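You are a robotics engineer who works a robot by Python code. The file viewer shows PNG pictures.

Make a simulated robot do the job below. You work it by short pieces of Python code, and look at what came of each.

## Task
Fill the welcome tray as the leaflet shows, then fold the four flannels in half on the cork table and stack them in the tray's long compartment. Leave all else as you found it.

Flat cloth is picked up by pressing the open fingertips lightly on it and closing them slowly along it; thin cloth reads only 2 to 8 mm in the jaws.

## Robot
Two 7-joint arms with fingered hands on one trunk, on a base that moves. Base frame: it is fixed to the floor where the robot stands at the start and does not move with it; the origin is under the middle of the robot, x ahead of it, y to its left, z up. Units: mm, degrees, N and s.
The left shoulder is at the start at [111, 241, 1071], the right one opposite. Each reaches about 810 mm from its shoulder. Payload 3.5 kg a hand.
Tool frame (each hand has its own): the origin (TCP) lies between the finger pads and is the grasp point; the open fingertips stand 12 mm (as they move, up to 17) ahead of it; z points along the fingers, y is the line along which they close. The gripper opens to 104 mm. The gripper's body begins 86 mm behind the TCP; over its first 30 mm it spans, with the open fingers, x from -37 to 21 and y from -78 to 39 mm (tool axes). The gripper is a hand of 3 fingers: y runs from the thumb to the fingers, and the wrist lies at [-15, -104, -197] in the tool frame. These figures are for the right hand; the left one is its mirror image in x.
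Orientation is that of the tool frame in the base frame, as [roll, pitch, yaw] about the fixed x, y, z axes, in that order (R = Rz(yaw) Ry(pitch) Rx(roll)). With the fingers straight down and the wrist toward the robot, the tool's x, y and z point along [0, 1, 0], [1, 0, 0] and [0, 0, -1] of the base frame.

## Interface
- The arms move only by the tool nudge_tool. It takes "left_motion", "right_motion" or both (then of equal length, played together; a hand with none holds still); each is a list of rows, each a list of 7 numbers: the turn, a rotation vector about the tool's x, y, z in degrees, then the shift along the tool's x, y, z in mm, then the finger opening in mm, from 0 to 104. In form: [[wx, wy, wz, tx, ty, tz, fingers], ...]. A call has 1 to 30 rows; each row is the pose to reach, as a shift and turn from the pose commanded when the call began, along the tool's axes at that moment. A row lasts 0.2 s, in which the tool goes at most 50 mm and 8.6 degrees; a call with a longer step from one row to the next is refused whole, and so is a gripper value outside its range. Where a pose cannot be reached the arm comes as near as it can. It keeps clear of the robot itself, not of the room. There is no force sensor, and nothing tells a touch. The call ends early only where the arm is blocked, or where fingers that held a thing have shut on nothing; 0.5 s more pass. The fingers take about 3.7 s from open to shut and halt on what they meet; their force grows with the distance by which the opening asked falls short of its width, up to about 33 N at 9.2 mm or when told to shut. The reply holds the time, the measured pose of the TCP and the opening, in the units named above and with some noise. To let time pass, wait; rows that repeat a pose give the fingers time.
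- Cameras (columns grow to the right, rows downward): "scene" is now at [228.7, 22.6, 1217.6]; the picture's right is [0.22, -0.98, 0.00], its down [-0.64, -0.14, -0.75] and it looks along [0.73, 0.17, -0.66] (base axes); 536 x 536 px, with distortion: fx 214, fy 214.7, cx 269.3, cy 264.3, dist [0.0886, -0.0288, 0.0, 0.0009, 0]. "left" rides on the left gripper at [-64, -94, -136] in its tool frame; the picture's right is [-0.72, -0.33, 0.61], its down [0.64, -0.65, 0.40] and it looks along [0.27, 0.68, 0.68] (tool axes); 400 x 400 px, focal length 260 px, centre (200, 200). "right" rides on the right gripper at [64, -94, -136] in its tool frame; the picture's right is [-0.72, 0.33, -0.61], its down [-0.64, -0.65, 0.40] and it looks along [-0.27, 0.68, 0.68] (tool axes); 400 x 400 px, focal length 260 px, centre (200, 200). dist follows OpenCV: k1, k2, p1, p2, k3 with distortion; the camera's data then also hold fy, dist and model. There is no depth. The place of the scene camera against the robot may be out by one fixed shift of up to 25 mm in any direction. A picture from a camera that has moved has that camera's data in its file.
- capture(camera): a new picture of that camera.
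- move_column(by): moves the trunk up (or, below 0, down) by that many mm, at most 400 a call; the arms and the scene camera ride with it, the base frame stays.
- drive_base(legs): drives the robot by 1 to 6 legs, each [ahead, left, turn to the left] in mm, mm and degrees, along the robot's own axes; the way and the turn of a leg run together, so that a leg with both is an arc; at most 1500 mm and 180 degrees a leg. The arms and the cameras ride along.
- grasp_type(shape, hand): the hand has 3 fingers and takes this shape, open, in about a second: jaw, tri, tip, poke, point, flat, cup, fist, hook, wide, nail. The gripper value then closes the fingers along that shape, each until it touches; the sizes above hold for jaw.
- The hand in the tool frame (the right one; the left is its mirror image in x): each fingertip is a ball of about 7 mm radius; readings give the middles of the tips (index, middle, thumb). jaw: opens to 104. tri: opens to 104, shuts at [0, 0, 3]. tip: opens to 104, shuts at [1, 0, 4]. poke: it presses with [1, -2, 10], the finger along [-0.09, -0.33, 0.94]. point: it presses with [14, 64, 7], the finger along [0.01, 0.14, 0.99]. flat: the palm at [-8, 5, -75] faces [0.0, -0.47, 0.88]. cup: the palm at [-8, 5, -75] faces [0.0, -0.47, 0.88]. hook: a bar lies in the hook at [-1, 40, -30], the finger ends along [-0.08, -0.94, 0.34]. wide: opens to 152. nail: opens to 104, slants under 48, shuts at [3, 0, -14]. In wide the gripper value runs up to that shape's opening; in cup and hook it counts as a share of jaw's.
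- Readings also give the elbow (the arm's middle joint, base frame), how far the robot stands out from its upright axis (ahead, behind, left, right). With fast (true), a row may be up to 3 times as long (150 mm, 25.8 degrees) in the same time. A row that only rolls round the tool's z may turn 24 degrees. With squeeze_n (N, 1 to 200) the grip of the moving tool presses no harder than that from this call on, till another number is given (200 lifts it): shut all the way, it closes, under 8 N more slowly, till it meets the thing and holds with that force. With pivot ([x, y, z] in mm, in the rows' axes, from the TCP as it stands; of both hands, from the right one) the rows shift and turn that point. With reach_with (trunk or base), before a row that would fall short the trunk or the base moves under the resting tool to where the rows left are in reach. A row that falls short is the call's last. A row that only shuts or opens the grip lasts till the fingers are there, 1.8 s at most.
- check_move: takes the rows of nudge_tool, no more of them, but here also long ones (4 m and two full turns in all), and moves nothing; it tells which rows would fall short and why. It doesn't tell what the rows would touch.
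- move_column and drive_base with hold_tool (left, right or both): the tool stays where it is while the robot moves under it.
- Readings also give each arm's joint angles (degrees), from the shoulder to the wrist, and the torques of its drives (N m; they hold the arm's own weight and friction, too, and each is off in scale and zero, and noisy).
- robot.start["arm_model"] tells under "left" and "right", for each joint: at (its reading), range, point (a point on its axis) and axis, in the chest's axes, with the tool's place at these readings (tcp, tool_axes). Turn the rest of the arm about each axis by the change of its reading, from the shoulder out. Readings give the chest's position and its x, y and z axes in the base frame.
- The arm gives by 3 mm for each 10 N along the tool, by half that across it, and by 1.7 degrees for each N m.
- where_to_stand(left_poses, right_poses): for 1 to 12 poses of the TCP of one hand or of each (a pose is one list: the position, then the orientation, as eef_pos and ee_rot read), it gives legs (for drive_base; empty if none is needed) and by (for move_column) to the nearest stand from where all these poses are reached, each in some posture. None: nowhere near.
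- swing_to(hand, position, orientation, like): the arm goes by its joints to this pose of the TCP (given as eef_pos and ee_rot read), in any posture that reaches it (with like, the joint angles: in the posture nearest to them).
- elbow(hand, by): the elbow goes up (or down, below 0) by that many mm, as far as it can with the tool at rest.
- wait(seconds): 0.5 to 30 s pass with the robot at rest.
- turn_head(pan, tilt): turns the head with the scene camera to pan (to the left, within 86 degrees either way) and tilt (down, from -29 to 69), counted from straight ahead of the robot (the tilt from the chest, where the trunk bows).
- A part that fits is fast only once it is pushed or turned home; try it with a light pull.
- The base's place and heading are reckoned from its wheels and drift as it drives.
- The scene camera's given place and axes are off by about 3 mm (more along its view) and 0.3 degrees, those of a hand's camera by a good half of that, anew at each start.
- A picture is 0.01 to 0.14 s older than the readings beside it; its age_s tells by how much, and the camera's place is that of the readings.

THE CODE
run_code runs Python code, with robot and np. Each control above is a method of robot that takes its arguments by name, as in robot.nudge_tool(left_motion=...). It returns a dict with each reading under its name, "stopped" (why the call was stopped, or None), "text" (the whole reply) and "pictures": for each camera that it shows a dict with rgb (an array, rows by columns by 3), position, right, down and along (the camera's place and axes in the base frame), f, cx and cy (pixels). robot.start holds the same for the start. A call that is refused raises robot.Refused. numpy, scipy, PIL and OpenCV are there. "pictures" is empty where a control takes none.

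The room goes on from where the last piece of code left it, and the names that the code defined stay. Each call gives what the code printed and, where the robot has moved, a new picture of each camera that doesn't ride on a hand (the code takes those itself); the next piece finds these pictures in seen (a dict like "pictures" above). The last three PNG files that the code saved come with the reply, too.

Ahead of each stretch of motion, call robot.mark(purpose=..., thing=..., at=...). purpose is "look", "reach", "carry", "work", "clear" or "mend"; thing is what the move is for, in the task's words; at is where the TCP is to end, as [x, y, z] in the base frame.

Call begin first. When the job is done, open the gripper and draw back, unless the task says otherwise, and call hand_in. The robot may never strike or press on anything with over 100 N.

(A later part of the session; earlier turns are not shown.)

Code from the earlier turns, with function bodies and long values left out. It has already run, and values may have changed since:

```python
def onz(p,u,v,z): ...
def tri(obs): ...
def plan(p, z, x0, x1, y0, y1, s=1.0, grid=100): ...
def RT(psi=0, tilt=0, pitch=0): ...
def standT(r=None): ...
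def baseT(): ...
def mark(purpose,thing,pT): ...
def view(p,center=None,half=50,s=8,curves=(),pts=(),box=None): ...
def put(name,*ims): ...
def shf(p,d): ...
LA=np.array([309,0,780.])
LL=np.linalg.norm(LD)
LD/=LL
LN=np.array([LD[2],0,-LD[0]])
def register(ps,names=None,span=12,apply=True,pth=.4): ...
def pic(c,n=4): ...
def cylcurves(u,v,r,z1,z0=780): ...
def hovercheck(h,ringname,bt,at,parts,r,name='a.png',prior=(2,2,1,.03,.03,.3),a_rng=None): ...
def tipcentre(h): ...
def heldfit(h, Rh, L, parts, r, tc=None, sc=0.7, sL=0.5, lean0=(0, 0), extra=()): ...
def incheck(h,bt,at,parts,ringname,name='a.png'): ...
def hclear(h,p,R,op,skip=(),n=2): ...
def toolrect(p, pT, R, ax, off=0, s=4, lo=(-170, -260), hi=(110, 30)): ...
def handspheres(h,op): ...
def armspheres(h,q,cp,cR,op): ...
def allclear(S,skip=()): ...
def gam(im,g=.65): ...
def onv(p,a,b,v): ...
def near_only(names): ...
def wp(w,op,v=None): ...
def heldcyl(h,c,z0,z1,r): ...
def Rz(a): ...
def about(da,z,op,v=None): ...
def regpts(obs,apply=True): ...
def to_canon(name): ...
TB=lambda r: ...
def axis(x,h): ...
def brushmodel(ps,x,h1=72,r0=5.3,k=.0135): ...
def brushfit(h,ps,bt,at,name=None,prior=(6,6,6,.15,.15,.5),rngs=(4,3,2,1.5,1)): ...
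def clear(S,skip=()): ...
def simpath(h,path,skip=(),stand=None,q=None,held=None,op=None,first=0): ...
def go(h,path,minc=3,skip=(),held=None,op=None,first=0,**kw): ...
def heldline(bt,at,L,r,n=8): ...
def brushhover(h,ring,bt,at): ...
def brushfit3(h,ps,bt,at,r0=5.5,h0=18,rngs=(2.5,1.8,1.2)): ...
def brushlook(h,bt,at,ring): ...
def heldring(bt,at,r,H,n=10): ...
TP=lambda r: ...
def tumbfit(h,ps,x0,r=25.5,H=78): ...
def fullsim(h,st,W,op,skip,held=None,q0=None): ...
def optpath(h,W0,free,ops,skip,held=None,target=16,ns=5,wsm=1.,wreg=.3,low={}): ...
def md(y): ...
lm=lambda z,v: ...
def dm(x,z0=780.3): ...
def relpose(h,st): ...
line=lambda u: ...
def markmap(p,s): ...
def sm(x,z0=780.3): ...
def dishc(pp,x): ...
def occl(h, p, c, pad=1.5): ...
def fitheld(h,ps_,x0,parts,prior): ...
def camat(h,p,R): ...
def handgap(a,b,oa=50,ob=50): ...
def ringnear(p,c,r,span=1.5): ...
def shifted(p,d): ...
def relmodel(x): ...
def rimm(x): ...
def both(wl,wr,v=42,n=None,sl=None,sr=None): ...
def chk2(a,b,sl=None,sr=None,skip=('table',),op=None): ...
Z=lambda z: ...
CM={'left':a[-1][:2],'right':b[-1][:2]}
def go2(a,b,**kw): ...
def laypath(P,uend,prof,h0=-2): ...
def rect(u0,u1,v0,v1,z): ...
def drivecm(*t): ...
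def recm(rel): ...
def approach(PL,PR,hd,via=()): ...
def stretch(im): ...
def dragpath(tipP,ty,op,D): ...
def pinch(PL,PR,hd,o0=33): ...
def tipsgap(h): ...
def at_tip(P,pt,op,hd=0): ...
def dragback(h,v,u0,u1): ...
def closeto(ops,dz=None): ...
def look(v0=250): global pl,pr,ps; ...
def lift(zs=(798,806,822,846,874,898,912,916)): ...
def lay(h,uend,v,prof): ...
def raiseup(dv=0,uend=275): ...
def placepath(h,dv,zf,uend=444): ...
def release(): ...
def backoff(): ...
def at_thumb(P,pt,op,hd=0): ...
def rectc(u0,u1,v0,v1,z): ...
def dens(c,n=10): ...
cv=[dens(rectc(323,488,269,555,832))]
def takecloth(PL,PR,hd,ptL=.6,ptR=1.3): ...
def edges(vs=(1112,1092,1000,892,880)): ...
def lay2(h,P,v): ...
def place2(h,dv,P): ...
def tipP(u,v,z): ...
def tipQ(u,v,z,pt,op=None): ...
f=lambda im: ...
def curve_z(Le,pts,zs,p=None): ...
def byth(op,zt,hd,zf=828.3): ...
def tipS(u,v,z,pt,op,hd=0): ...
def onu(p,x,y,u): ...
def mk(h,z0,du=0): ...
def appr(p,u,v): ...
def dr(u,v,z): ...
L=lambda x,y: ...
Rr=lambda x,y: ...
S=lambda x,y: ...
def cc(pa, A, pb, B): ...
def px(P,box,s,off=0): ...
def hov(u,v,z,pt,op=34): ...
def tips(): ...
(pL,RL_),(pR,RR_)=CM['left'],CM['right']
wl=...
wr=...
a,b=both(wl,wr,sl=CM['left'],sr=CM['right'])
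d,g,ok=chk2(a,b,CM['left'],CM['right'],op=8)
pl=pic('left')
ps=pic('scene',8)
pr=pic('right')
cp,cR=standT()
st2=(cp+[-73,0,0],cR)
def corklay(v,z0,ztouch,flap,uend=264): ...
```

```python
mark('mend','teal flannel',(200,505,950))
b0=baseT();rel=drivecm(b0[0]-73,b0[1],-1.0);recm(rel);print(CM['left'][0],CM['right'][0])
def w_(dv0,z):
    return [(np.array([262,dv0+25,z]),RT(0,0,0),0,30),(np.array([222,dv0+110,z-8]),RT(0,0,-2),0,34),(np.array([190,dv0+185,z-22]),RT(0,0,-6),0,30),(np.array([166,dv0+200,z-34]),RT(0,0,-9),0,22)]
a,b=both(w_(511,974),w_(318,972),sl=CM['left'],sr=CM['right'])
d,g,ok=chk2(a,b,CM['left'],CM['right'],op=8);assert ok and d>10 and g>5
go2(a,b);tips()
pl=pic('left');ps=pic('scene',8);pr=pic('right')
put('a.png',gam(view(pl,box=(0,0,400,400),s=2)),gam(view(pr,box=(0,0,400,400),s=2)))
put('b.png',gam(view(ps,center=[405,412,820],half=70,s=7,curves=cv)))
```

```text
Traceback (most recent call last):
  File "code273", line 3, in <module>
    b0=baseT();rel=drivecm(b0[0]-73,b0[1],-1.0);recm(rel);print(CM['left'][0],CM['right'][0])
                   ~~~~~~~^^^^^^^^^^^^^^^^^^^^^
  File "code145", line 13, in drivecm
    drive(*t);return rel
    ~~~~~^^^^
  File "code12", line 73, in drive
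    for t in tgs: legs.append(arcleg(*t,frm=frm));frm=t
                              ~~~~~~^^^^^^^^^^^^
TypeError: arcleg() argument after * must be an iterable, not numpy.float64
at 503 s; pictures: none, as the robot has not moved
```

```python
b0=baseT();rel=drivecm((b0[0]-73,b0[1],-1.0));recm(rel);print(CM['left'][0],CM['right'][0])
def w_(dv0,z):
    return [(np.array([262,dv0+25,z]),RT(0,0,0),0,30),(np.array([222,dv0+110,z-8]),RT(0,0,-2),0,34),(np.array([190,dv0+185,z-22]),RT(0,0,-6),0,30),(np.array([166,dv0+200,z-34]),RT(0,0,-9),0,22)]
a,b=both(w_(511,974),w_(318,972),sl=CM['left'],sr=CM['right'])
d,g,ok=chk2(a,b,CM['left'],CM['right'],op=8);assert ok and d>10 and g>5
go2(a,b);tips()
pl=pic('left');ps=pic('scene',8);pr=pic('right')
put('a.png',gam(view(pl,box=(0,0,400,400),s=2)),gam(view(pr,box=(0,0,400,400),s=2)))
put('b.png',gam(view(ps,center=[405,412,820],half=70,s=7,curves=cv)))
```

```text
t 504.0 stopped None baseT [-329.2  421.    -0.5] L [311.8 513.2 975.1] R [313.1 319.8 972.2]
[311.8 513.2 975.9] [312.4 320.5 971.6]
 sim left rows 11 ikerr 0.0 margin 21 q [116.  70. -87. 123.  78. -83.  54.] [('leaflet', 98, (0, 13)), ('wfront', 131, (0, 0)), ('wleft', 134, (0, 9)), ('strut', 160, (4, 13))]
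 sim right rows 11 ikerr 0.1 margin 19 q [123.  -4. -96.  88.  81. -84.  92.] [('blue', 118, (0, 9)), ('wfront', 127, (0, 0)), ('wright', 134, (0, 9)), ('trayblock', 157, (0, 9))]
 gap 23 every row is in reach
t 507.0 left stopped None T [165.7 711.3 939.2] open 1.2 q [107.0, 69.6, -77.0, 123.1, 76.6, -85.7, 53.5] chest [-240.1  421.3 1079.8] ('err', array([-0.3,  0.3, -0.8]), np.float64(0.16))
t 507.0 right stopped None T [166.  517.4 939.3] open 0.8 q [115.5, -3.2, -87.3, 88.0, 73.0, -92.4, 89.9] chest [-240.1  421.3 1079.8] ('err', array([ 0. , -0.6,  1.3]), np.float64(0.25))
left [[172.4, 704.0, 934.9], [171.0, 723.3, 935.4], [160.8, 712.0, 938.1]] [14.4 15.5]
right [[171.5, 523.3, 934.7], [172.3, 506.3, 935.9], [159.6, 515.4, 938.8]] [14.9 15.9]
box (0, 0, 400, 400) s 2
box (0, 0, 400, 400) s 2
box (174, 208, 314, 348) s 7
at 508 s; pictures: scene, a.png, b.png
```

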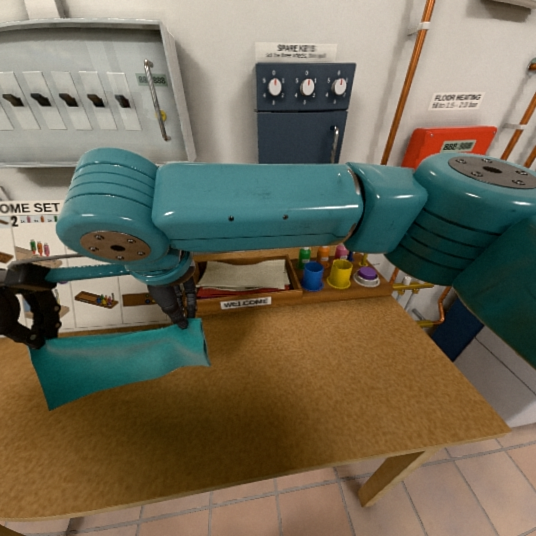

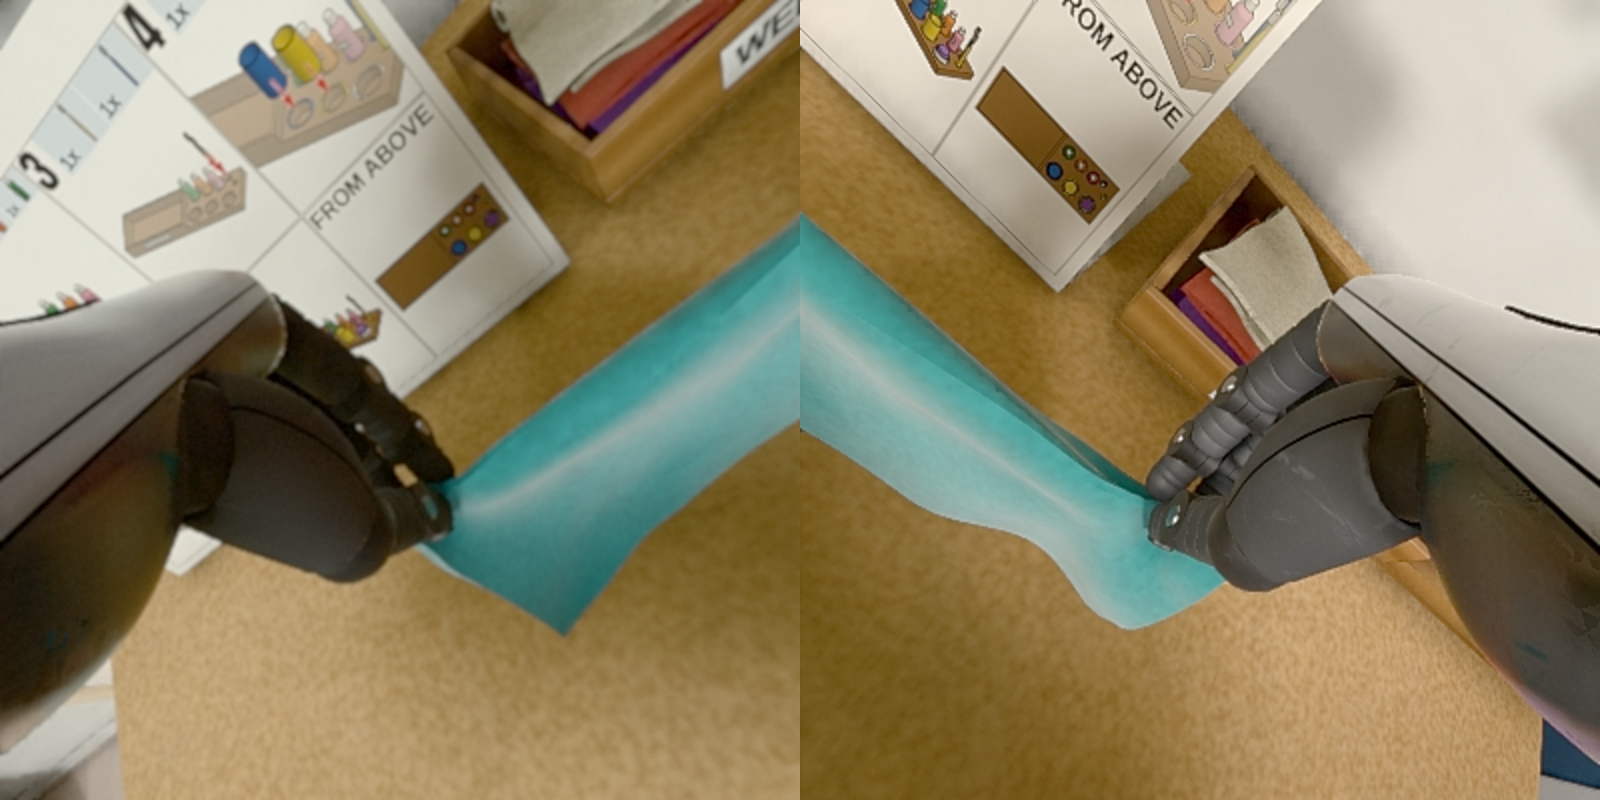

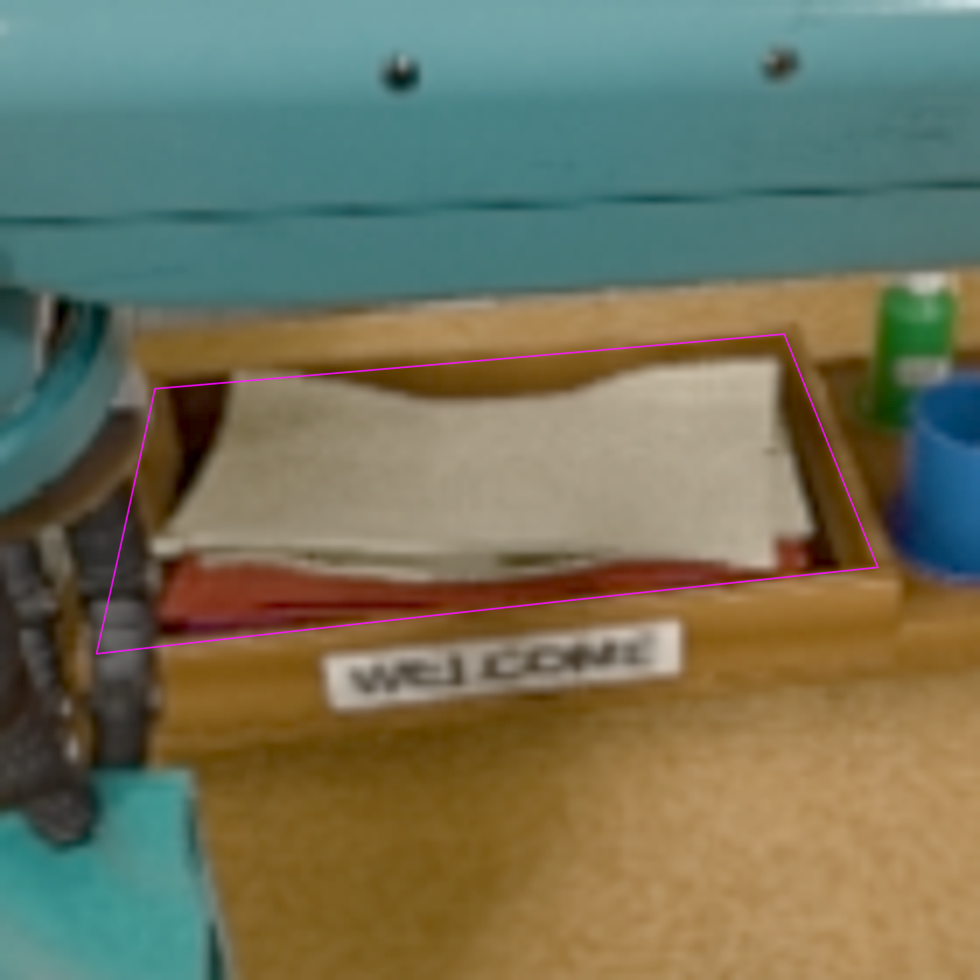

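```python
put('a.png',gam(view(pl,box=(225,0,355,85),s=7),.8),gam(view(pr,box=(175,85,275,195),s=7),.8))
put('b.png',gam(view(ps,box=(188,254,240,302),s=15),.9),gam(view(ps,box=(252,252,304,300),s=15),.9))
```

```text
box (225, 0, 355, 85) s 7
box (175, 85, 275, 195) s 7
box (188, 254, 240, 302) s 15
box (252, 252, 304, 300) s 15
at 508 s; pictures: a.png, b.png
```

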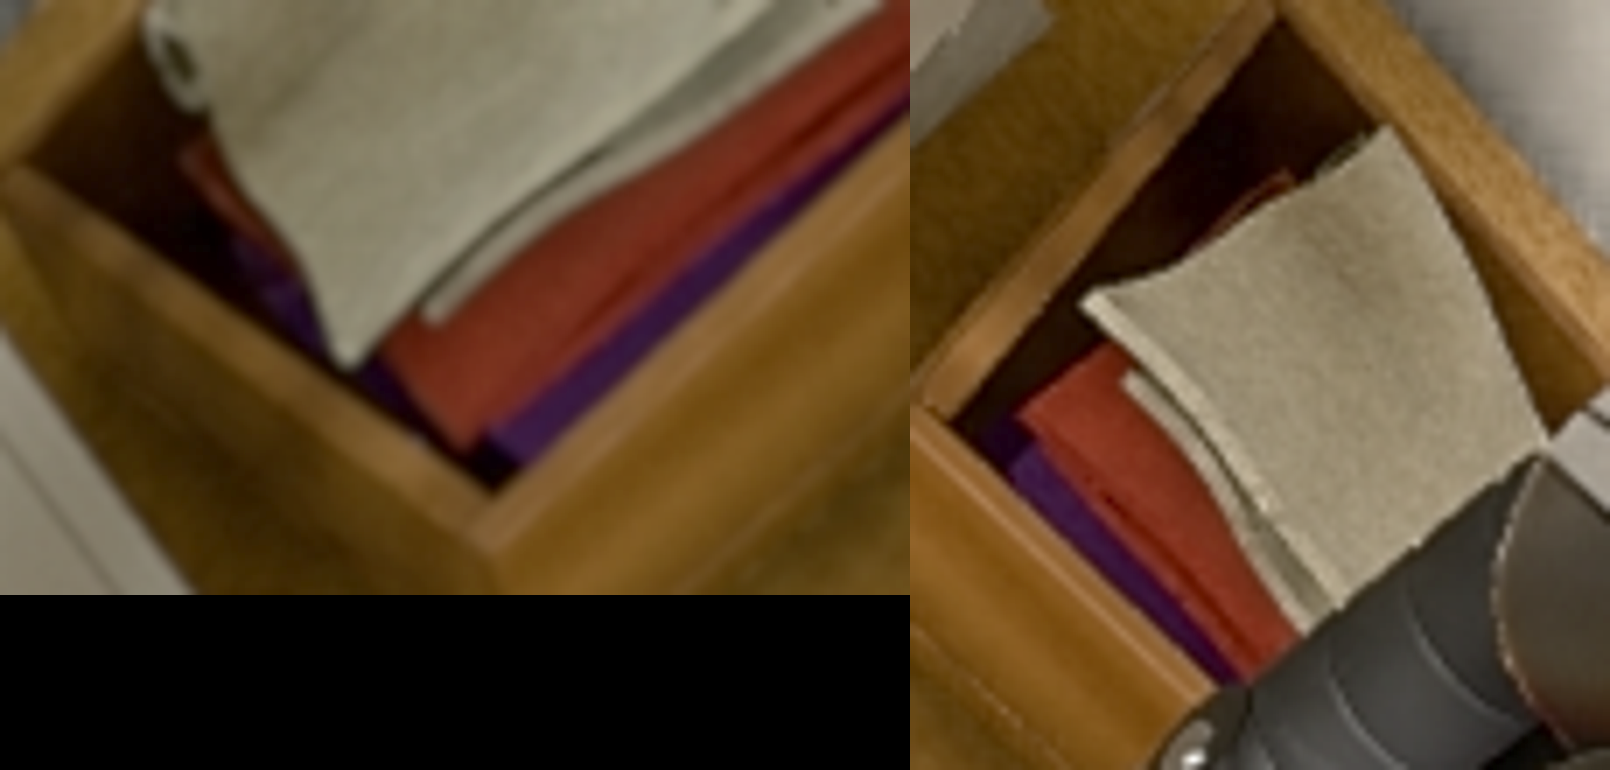

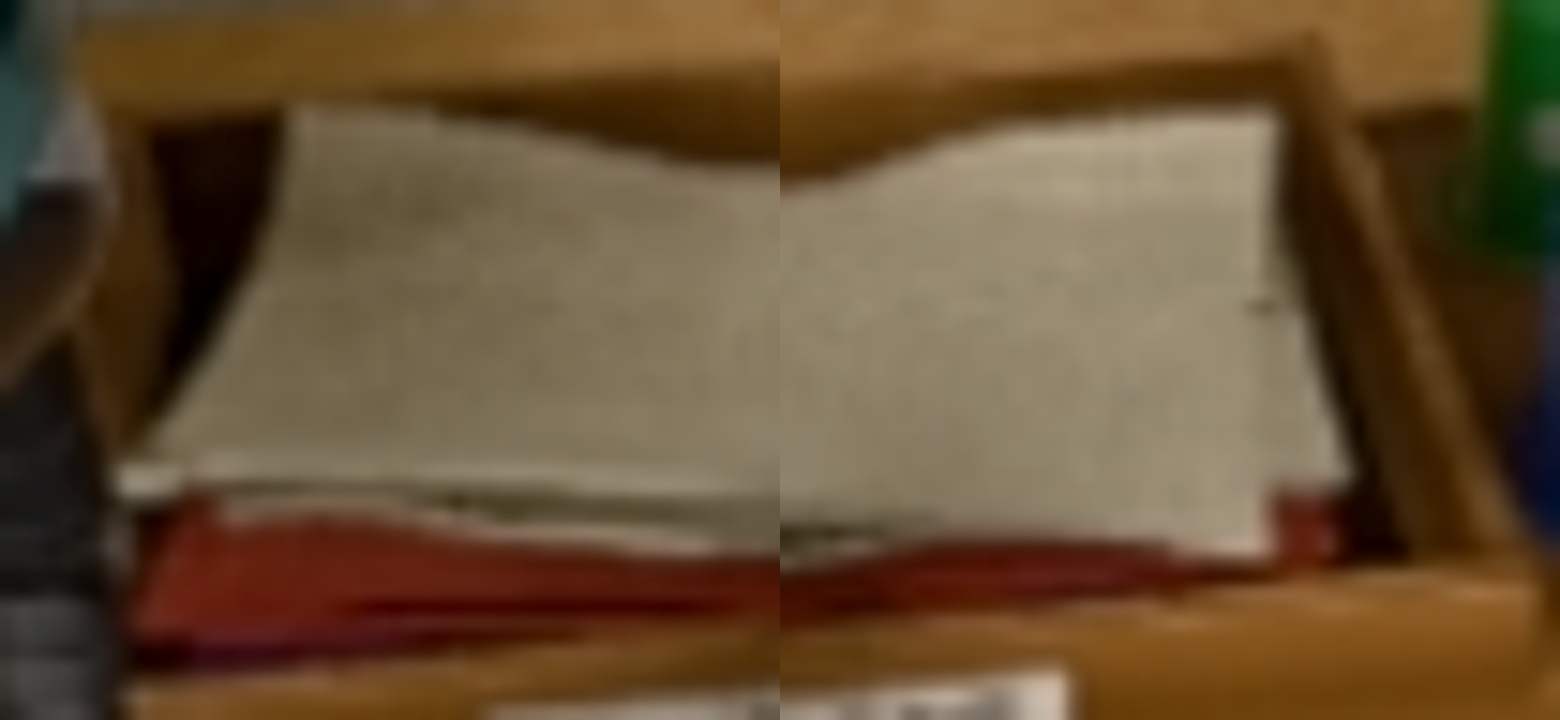

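```python
def T3(l,r,s): 
    o=[]
    if l:o.append((pl,*px([l],(225,0),7)[0]))
    if r:o.append((pr,*px([r],(175,85),7,910)[0]))
    if s:o.append((ps,*px([s],(188,254),15)[0]))
    return tri(o)
print('top FL',T3((345,365),(1082,302),(118,482)))
print('bot FL',T3((430,320),(1122,380),(215,512)))
print('BL',T3((145,25),(1390,127),(295,105)))
print('red FL',T3((465,450),(1015,415),(128,620)))
print('purple FL',T3((490,440),(1010,465),(195,655)))
for z in (814,819): print('right',z,onz(ps,*px([(1272,558)],(252,252),15,780)[0],z),onz(ps,*px([(1352,483)],(252,252),15,780)[0],z))
print('BR',[onz(ps,*px([(1280,110)],(252,252),15,780)[0],z) for z in (826,832,838)])
```

```text
top FL (array([387.1, 545.9, 823. ]), [0.6, 1.6, 1.8])
bot FL (array([384.2, 529.1, 817.4]), [0.5, 1.0, 0.6])
BL (array([484.8, 518.3, 839.5]), [1.4, 2.0, 0.7])
red FL (array([358.7, 542.3, 814.1]), [0.9, 1.3, 2.2])
purple FL (array([364.7, 534.1, 799.7]), [2.8, 4.1, 1.3])
right 814 [348.  302.7 814. ] [366.5 283.  814. ]
right 819 [342.5 304.  819. ] [360.8 284.6 819. ]
BR [array([476.3, 273.7, 826. ]), array([467.6, 275.8, 832. ]), array([458.9, 277.9, 838. ])]
at 508 s; pictures: none, as the robot has not moved
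```

```python
Q=[(130,913,-12),(162,896,-6),(194,872,0),(224,845,6),(246,821,11),(259,806,13),(264,801,14)]
def corklay2(v,zt,u0,uend,pre):
    r=[(np.array([u,v,z]),RT(0,0,pt),0) for u,z,pt in pre]+[(np.array([u0,v,zt]),RT(0,0,-16),0)]
    return r+[(np.array([u0+(u-110)*(uend-u0)/154,v,800+(z-801)*(zt-800)/118]),RT(0,0,pt),0) for u,z,pt in Q]
a=corklay2(711,897,122,256,[(150,932,-12),(131,918,-15),(123,906,-16)]);b=corklay2(518,895,122,254,[(150,930,-12),(131,916,-15),(123,904,-16)])
mark('mend','teal flannel',b[-1][0])
d,g,ok=chk2(a,b,CM['left'],CM['right'],op=8);assert ok and d>5 and g>5
go2(a,b);tips()
pl=pic('left');ps=pic('scene',8);pr=pic('right')
put('a.png',gam(view(pl,box=(0,0,400,400),s=2)),gam(view(pr,box=(0,0,400,400),s=2)))
put('b.png',gam(plan(ps,785,60,310,450,800,2.5)))
put('c.png',gam(plan(pl,787,80,290,590,780,3.5)),gam(plan(pr,787,80,290,460,650,3.5)))
```

```text
sim left rows 11 ikerr 0.1 margin 15 q [ 82.  67. -85. 118.  26. -55.  73.] [('plate', 37, (10, 0)), ('leaflet', 38, (10, 0)), ('wfront', 133, (10, 4)), ('wleft', 133, (10, 4))]
 sim right rows 11 ikerr 0.1 margin 18 q [  96.   -5. -102.   83.   31.  -82.   99.] [('wfront', 23, (10, 4)), ('wleft', 34, (10, 4)), ('tfloor', 39, (10, 2)), ('plate', 73, (10, 1))]
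 gap 23 every row is in reach
t 510.2 left stopped None T [254.3 710.  799.8] open 1.1 q [84.7, 67.0, -88.7, 117.9, 25.9, -54.2, 74.2] chest [-240.9  421.2 1080.3] ('err', array([-1.7, -1. , -0.2]), np.float64(0.45))
t 510.2 right stopped None T [252.7 517.8 802. ] open 0.6 q [88.7, -4.1, -92.8, 83.0, 23.7, -85.9, 90.9] chest [-240.9  421.2 1080.3] ('err', array([-1.3, -0.2,  2. ]), np.float64(0.37))
left [[262.1, 702.8, 798.5], [260.6, 722.1, 798.3], [250.2, 710.7, 796.8]] [14.4 15.5]
right [[259.6, 523.6, 799.9], [260.3, 506.9, 801.0], [246.9, 515.8, 799.1]] [14.9 16.2]
box (0, 0, 400, 400) s 2
box (0, 0, 400, 400) s 2
at 510 s; pictures: scene, a.png, b.png, c.png
```

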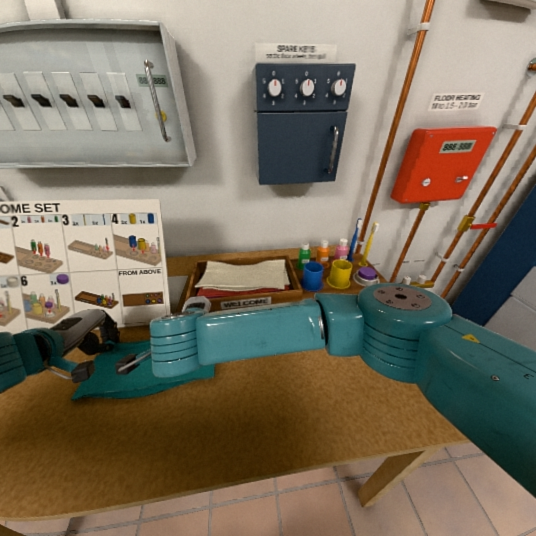

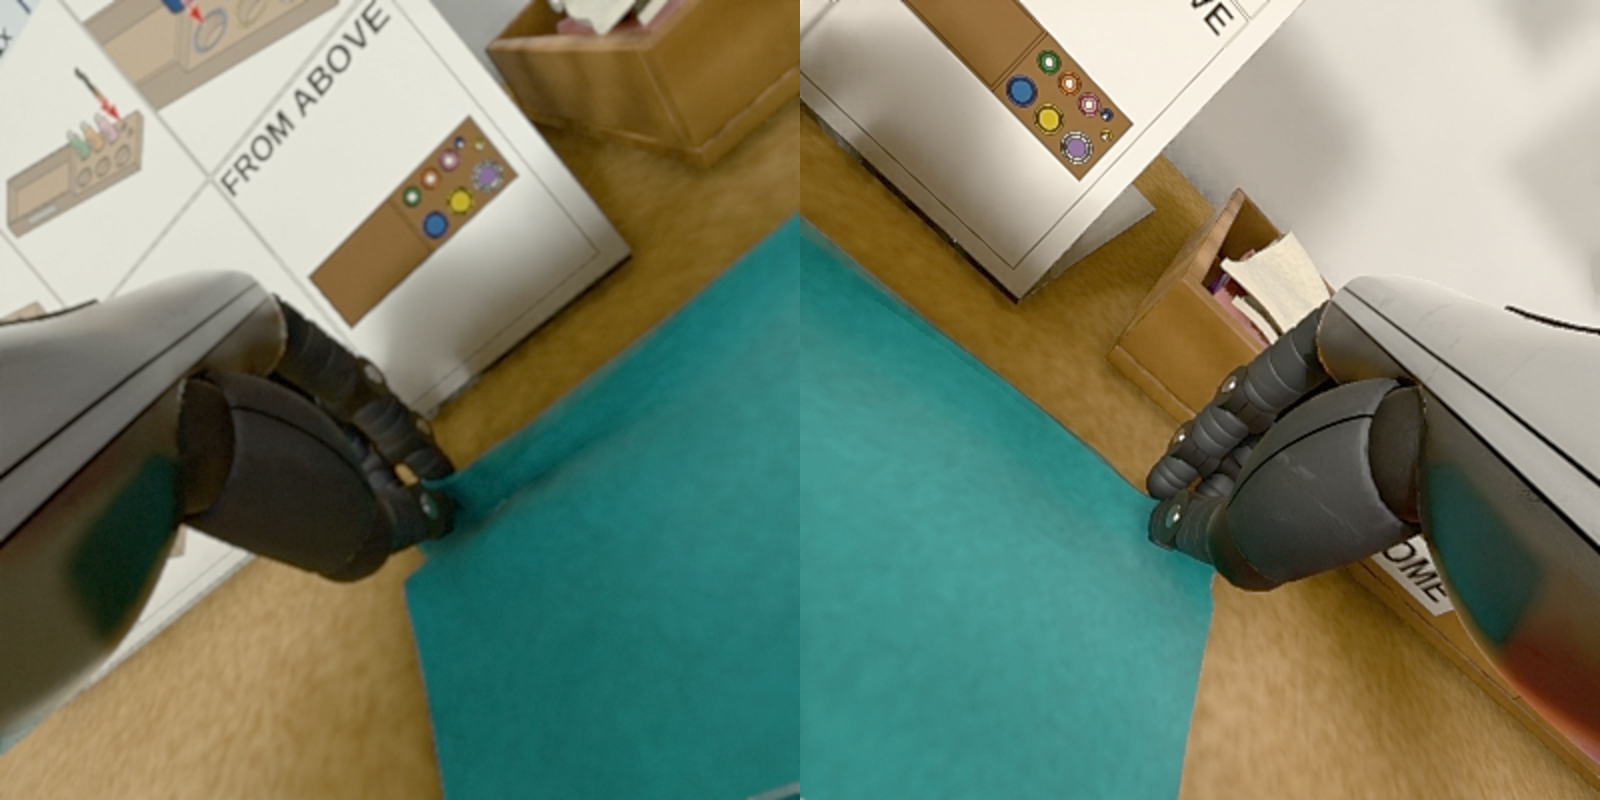

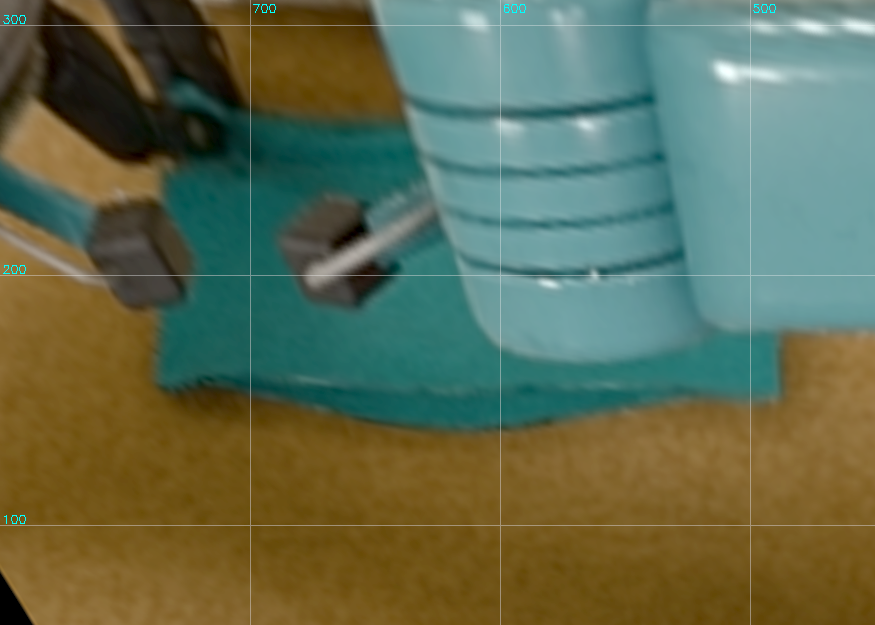

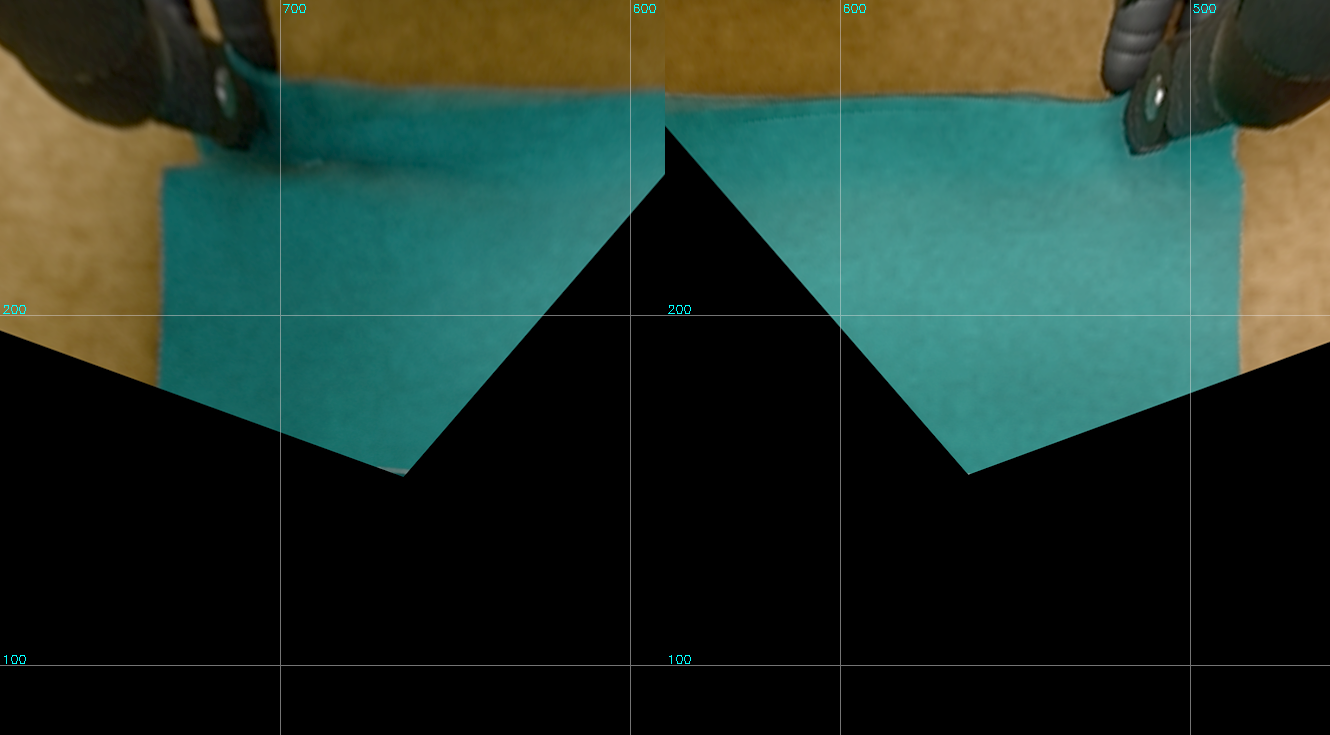

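```python
mark('clear','teal flannel',(240,470,925))
(pL,RL_),(pR,RR_)=CM['left'],CM['right']
go2([(pL+[-1,0,1],RT(0,0,13),22)],[(pR+[-1,0,1],RT(0,0,13),22)])
def up(p): return [(p+[-2,0,12],RT(0,0,12),26,12),(p+[-8,0,36],RT(0,0,8),30,22),(p+[-20,-12,75],RT(0,0,2),30,34),(p+[-22,-40,110],RT(0,0,-4),30,30)]
a,b=both(up(pL),up(pR),sl=CM['left'],sr=CM['right'])
d,g,ok=chk2(a,b,CM['left'],CM['right']);assert ok and d>5 and g>3
go2(a,b)
pl=pic('left');ps=pic('scene',8);pr=pic('right')
put('a.png',gam(view(pl,box=(0,0,400,400),s=2)),gam(view(pr,box=(0,0,400,400),s=2)))
put('b.png',gam(plan(ps,785,60,310,450,800,2.5)))
put('c.png',gam(plan(pl,787,100,300,570,770,3.5)),gam(plan(pr,787,100,300,460,660,3.5)))
```

```text
t 510.8 left stopped None T [254.3 710.4 800. ] open 13.3 q [85.4, 66.8, -88.7, 117.6, 27.8, -54.8, 73.0] chest [-240.3  421.2 1080.2] ('err', array([-0.7, -0.6, -1. ]), np.float64(0.38))
t 510.8 right stopped None T [253.  516.9 802. ] open 13.0 q [88.8, -3.8, -92.2, 82.9, 24.6, -85.8, 90.3] chest [-240.3  421.2 1080.2] ('err', array([ 0. , -1.1,  1. ]), np.float64(0.13))
 sim left rows 7 ikerr 0.0 margin 25 q [102.  58. -80. 114.  65. -80.  57.] [('plate', 35, (0, 0)), ('leaflet', 36, (0, 0)), ('wfront', 129, (6, 0)), ('wleft', 129, (6, 0))]
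 sim right rows 7 ikerr 0.1 margin 19 q [110.   3. -90.  86.  63. -87.  83.] [('wfront', 21, (0, 4)), ('wleft', 32, (0, 4)), ('tfloor', 35, (0, 1)), ('plate', 71, (0, 0))]
 gap 23 every row is in reach
t 513.6 left stopped None T [234.4 670.8 908.6] open 28.3 q [103.3, 58.1, -81.4, 113.7, 65.2, -78.7, 57.5] chest [-240.6  421.3 1081. ] ('err', array([ 0.4, -0.2, -1.4]), np.float64(0.32))
t 513.6 right stopped None T [231.5 477.4 911. ] open 31.0 q [103.5, 2.7, -81.4, 86.3, 56.0, -93.0, 79.4] chest [-240.6  421.3 1081. ] ('err', array([-0.5, -0.6,  1. ]), np.float64(0.31))
box (0, 0, 400, 400) s 2
box (0, 0, 400, 400) s 2
at 514 s; pictures: scene, a.png, b.png, c.png
```

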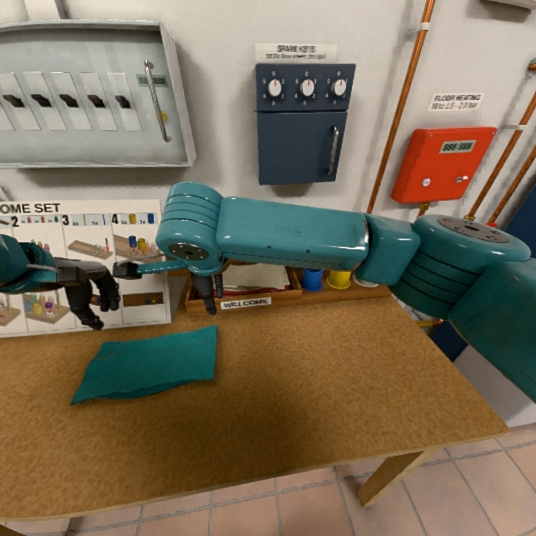

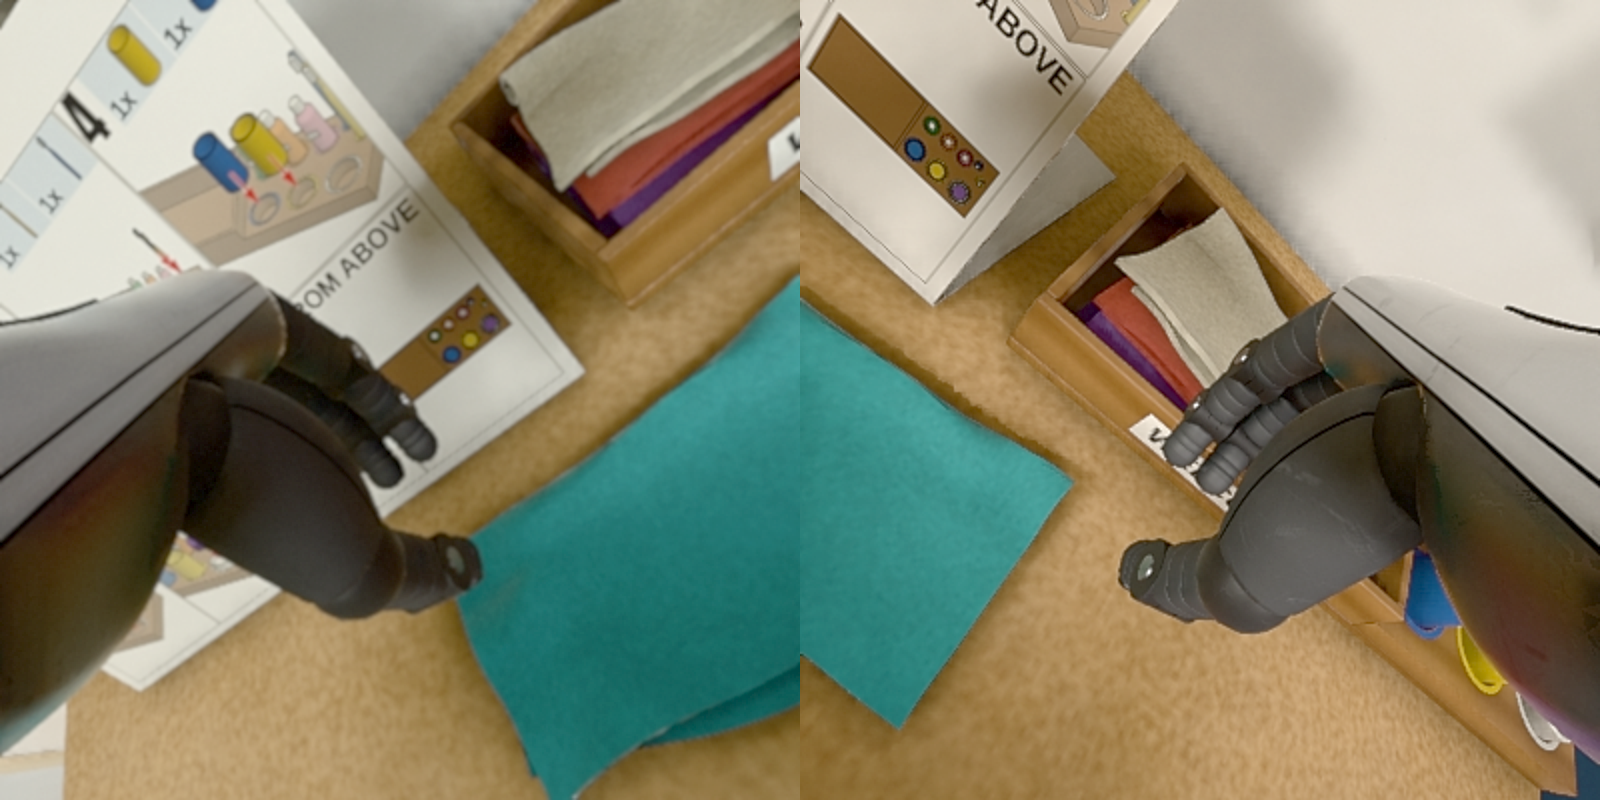

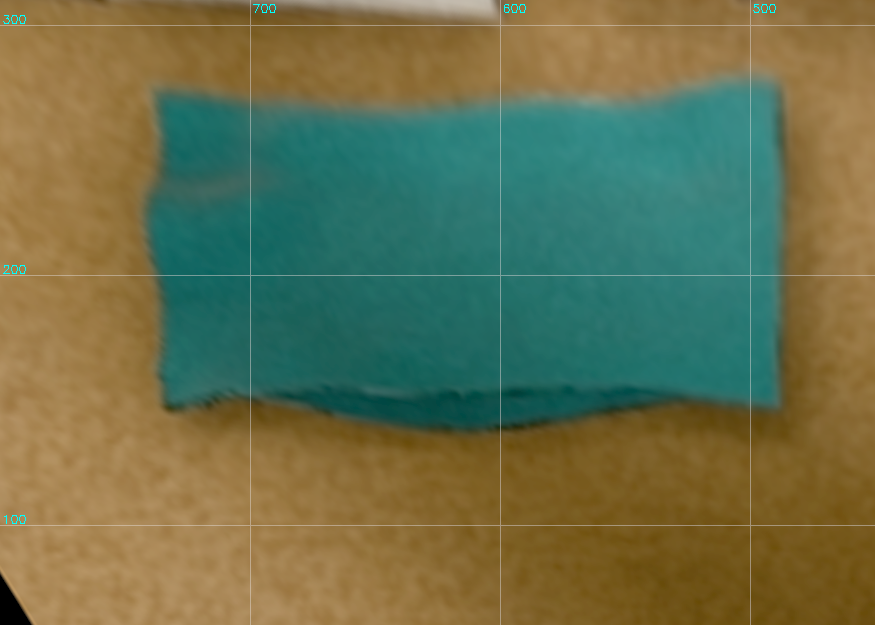

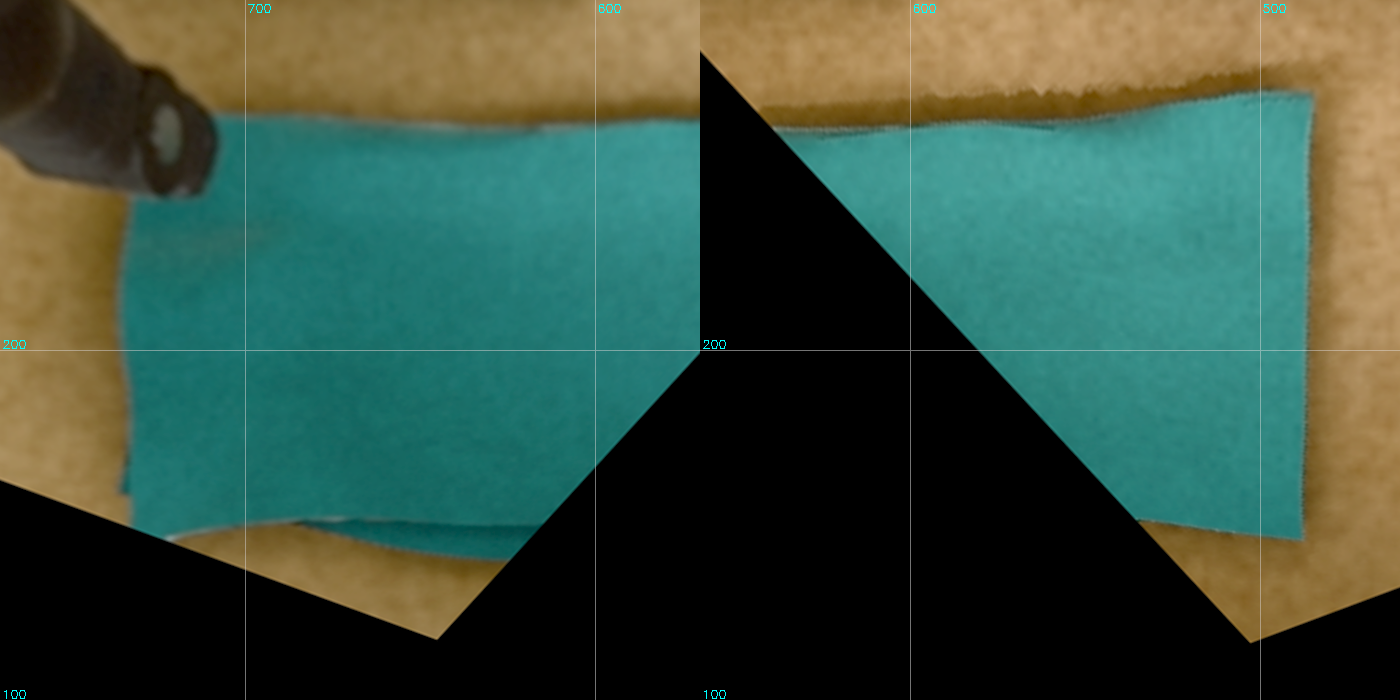

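```python
mark('mend','cream flannel',(460,305,888))
wl=[(np.array([250,590,918.]),RT(0,0,-3),30,40),(np.array([315,515,915.]),RT(0,0,-3),30,40),(np.array([388,502,896.]),RT(0,0,-5),30,32)]
wr=[(np.array([250,396,918.]),RT(0,0,-3),30,40),(np.array([315,320,912.]),RT(0,0,-3),30,40),(np.array([384,305,888.]),RT(0,0,-5),30,32)]
a,b=both(wl,wr,sl=CM['left'],sr=CM['right'])
d,g,ok=chk2(a,b,CM['left'],CM['right']);assert ok and d>10 and g>3
cp,cR=standT()
for h,w in (('left',wl),('right',wr)): assert simpath(h,[(w[-1][0]+[78,0,0],w[-1][1],30)],stand=(cp+[78,0,0],cR),skip=('table',))>15
go2(a,b)
pl0=pic('left');ps0=pic('scene',8);pr0=pic('right')
print(register([pr0,ps0],['white','yellow'],apply=False))
put('a.png',gam(view(pl0,box=(130,130,400,400),s=3,curves=cv)),gam(view(pr0,box=(0,130,270,400),s=3,curves=cv)))
put('b.png',gam(view(ps0,center=[405,412,820],half=70,s=7,curves=cv)))
```

```text
sim left rows 9 ikerr 0.0 margin 30 q [106.  12. -86.  56.  66. -71.  48.] [('leaflet', 59, (8, 31)), ('wleft', 63, (8, 9)), ('wfront', 65, (6, 18)), ('wback', 88, (8, 1))]
 sim right rows 9 ikerr 0.1 margin 25 q [105.  16. -88.  59.  67. -70.  46.] [('wright', 47, (8, 9)), ('blue', 49, (6, 9)), ('wfront', 57, (7, 18)), ('greencap', 59, (8, 13))]
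 gap 22 every row is in reach
 sim left rows 1 ikerr 0.0 margin 35 q [104.  12. -84.  56.  63. -73.  47.] [('leaflet', 48, (0, 35)), ('wback', 50, (0, 0)), ('wleft', 63, (0, 9)), ('fusehandle', 65, (0, 37))]
 sim right rows 1 ikerr 0.0 margin 39 q [102.  16. -81.  59.  61. -73.  45.] [('wback', 42, (0, 0)), ('wright', 47, (0, 9)), ('green', 56, (0, 9)), ('key', 61, (0, 28))]
t 515.9 left stopped None T [387.9 501.6 895.1] open 28.3 q [104.2, 11.5, -83.2, 55.5, 63.4, -72.6, 46.6] chest [-240.3  421.3 1079.9] ('err', array([-0.1, -0.4, -0.9]), np.float64(0.34))
t 515.9 right stopped None T [383.9 304.3 888.6] open 31.0 q [100.8, 15.6, -78.0, 59.3, 60.0, -73.9, 43.5] chest [-240.3  421.3 1079.9] ('err', array([-0.1, -0.7,  0.6]), np.float64(0.42))
  edgefit n [1, 1, 4, 5, 12, 37, 13, 35] med px 0.22
reg (np.float32(19.644707), np.int64(-4), np.int64(-2)) [-1.06 -0.7  -0.04]
[-1.1 -0.7 -0. ]
box (130, 130, 400, 400) s 3
box (0, 130, 270, 400) s 3
box (174, 208, 314, 348) s 7
at 516 s; pictures: scene, a.png, b.png
```

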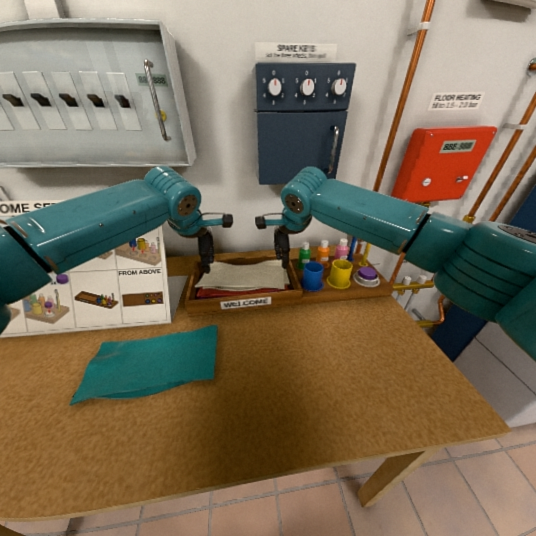

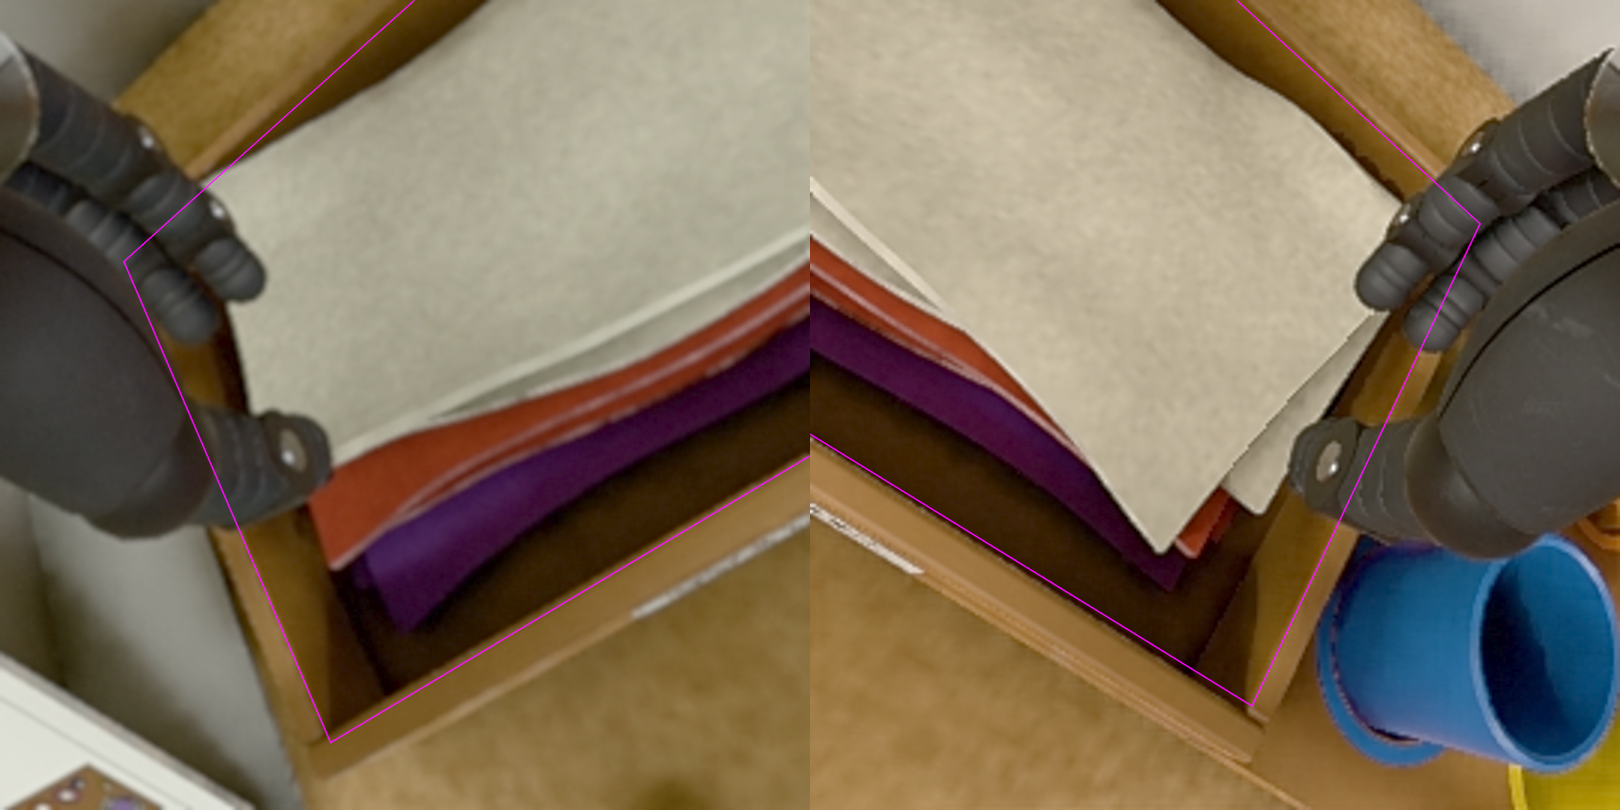

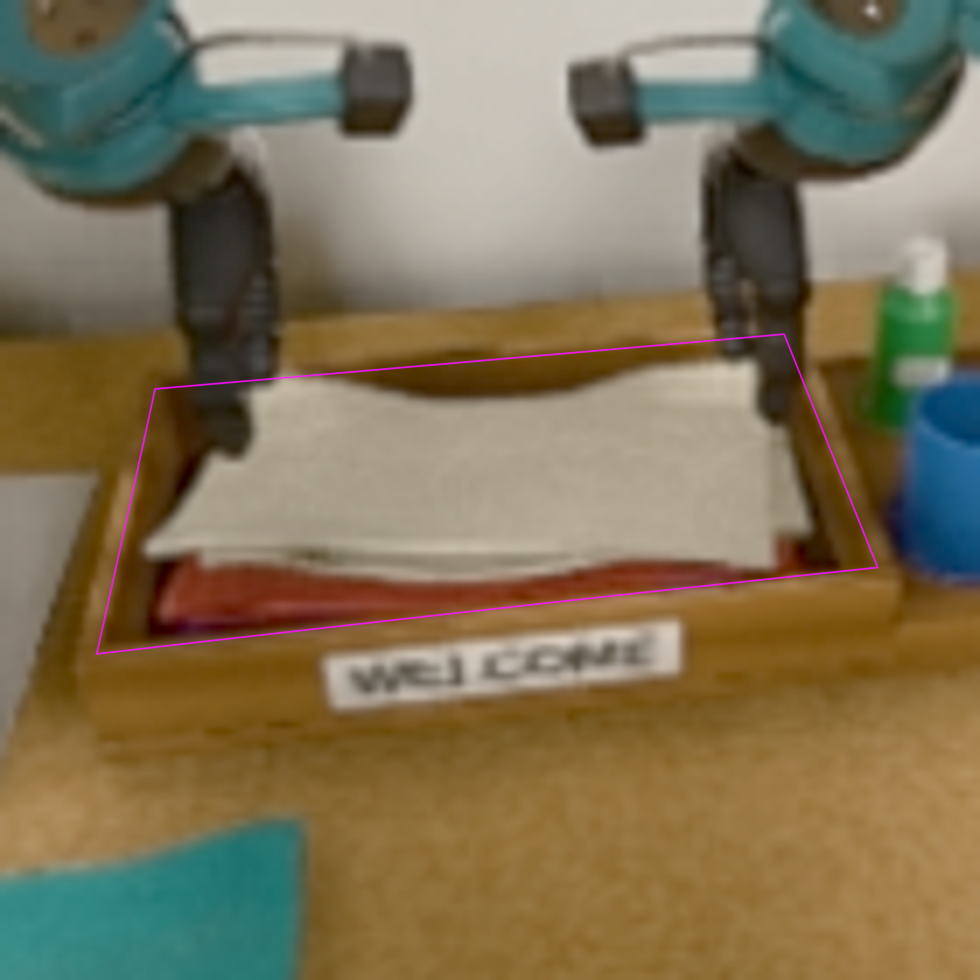

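```python
b0=baseT();rel=drivecm((b0[0]+77,b0[1],-0.7));recm(rel);print(CM['left'][0],CM['right'][0]);tips()
pl=pic('left');ps=pic('scene',8);pr=pic('right')
print(register([pr,ps],['white','yellow'],apply=False))
put('a.png',gam(view(pl,box=(130,130,400,400),s=3,curves=cv)),gam(view(pr,box=(0,130,270,400),s=3,curves=cv)))
put('b.png',gam(view(ps,center=[405,412,820],half=75,s=7,curves=cv)))
```

```text
t 517.4 stopped None baseT [-253.6  421.7   -0.8] L [464.3 498.5 895.2] R [459.4 301.2 888.8]
[464.5 498.9 896.1] [459.5 301.9 888.2]
left [[486.0, 492.0, 889.5], [485.8, 509.3, 888.6], [440.7, 498.6, 893.2]] [45.9 46.6]
right [[481.2, 306.5, 882.7], [480.7, 290.5, 883.1], [436.6, 301.5, 887.9]] [45.2 45.7]
  edgefit n [0, 0, 0, 0, 19, 36, 19, 35] med px 0.23
reg (np.float32(17.379223), np.int64(0), np.int64(-2)) [-0.78 -1.03 -0.01]
[-0.8 -1.  -0. ]
box (130, 130, 400, 400) s 3
box (0, 130, 270, 400) s 3
box (169, 221, 319, 371) s 7
at 517 s; pictures: scene, a.png, b.png
```

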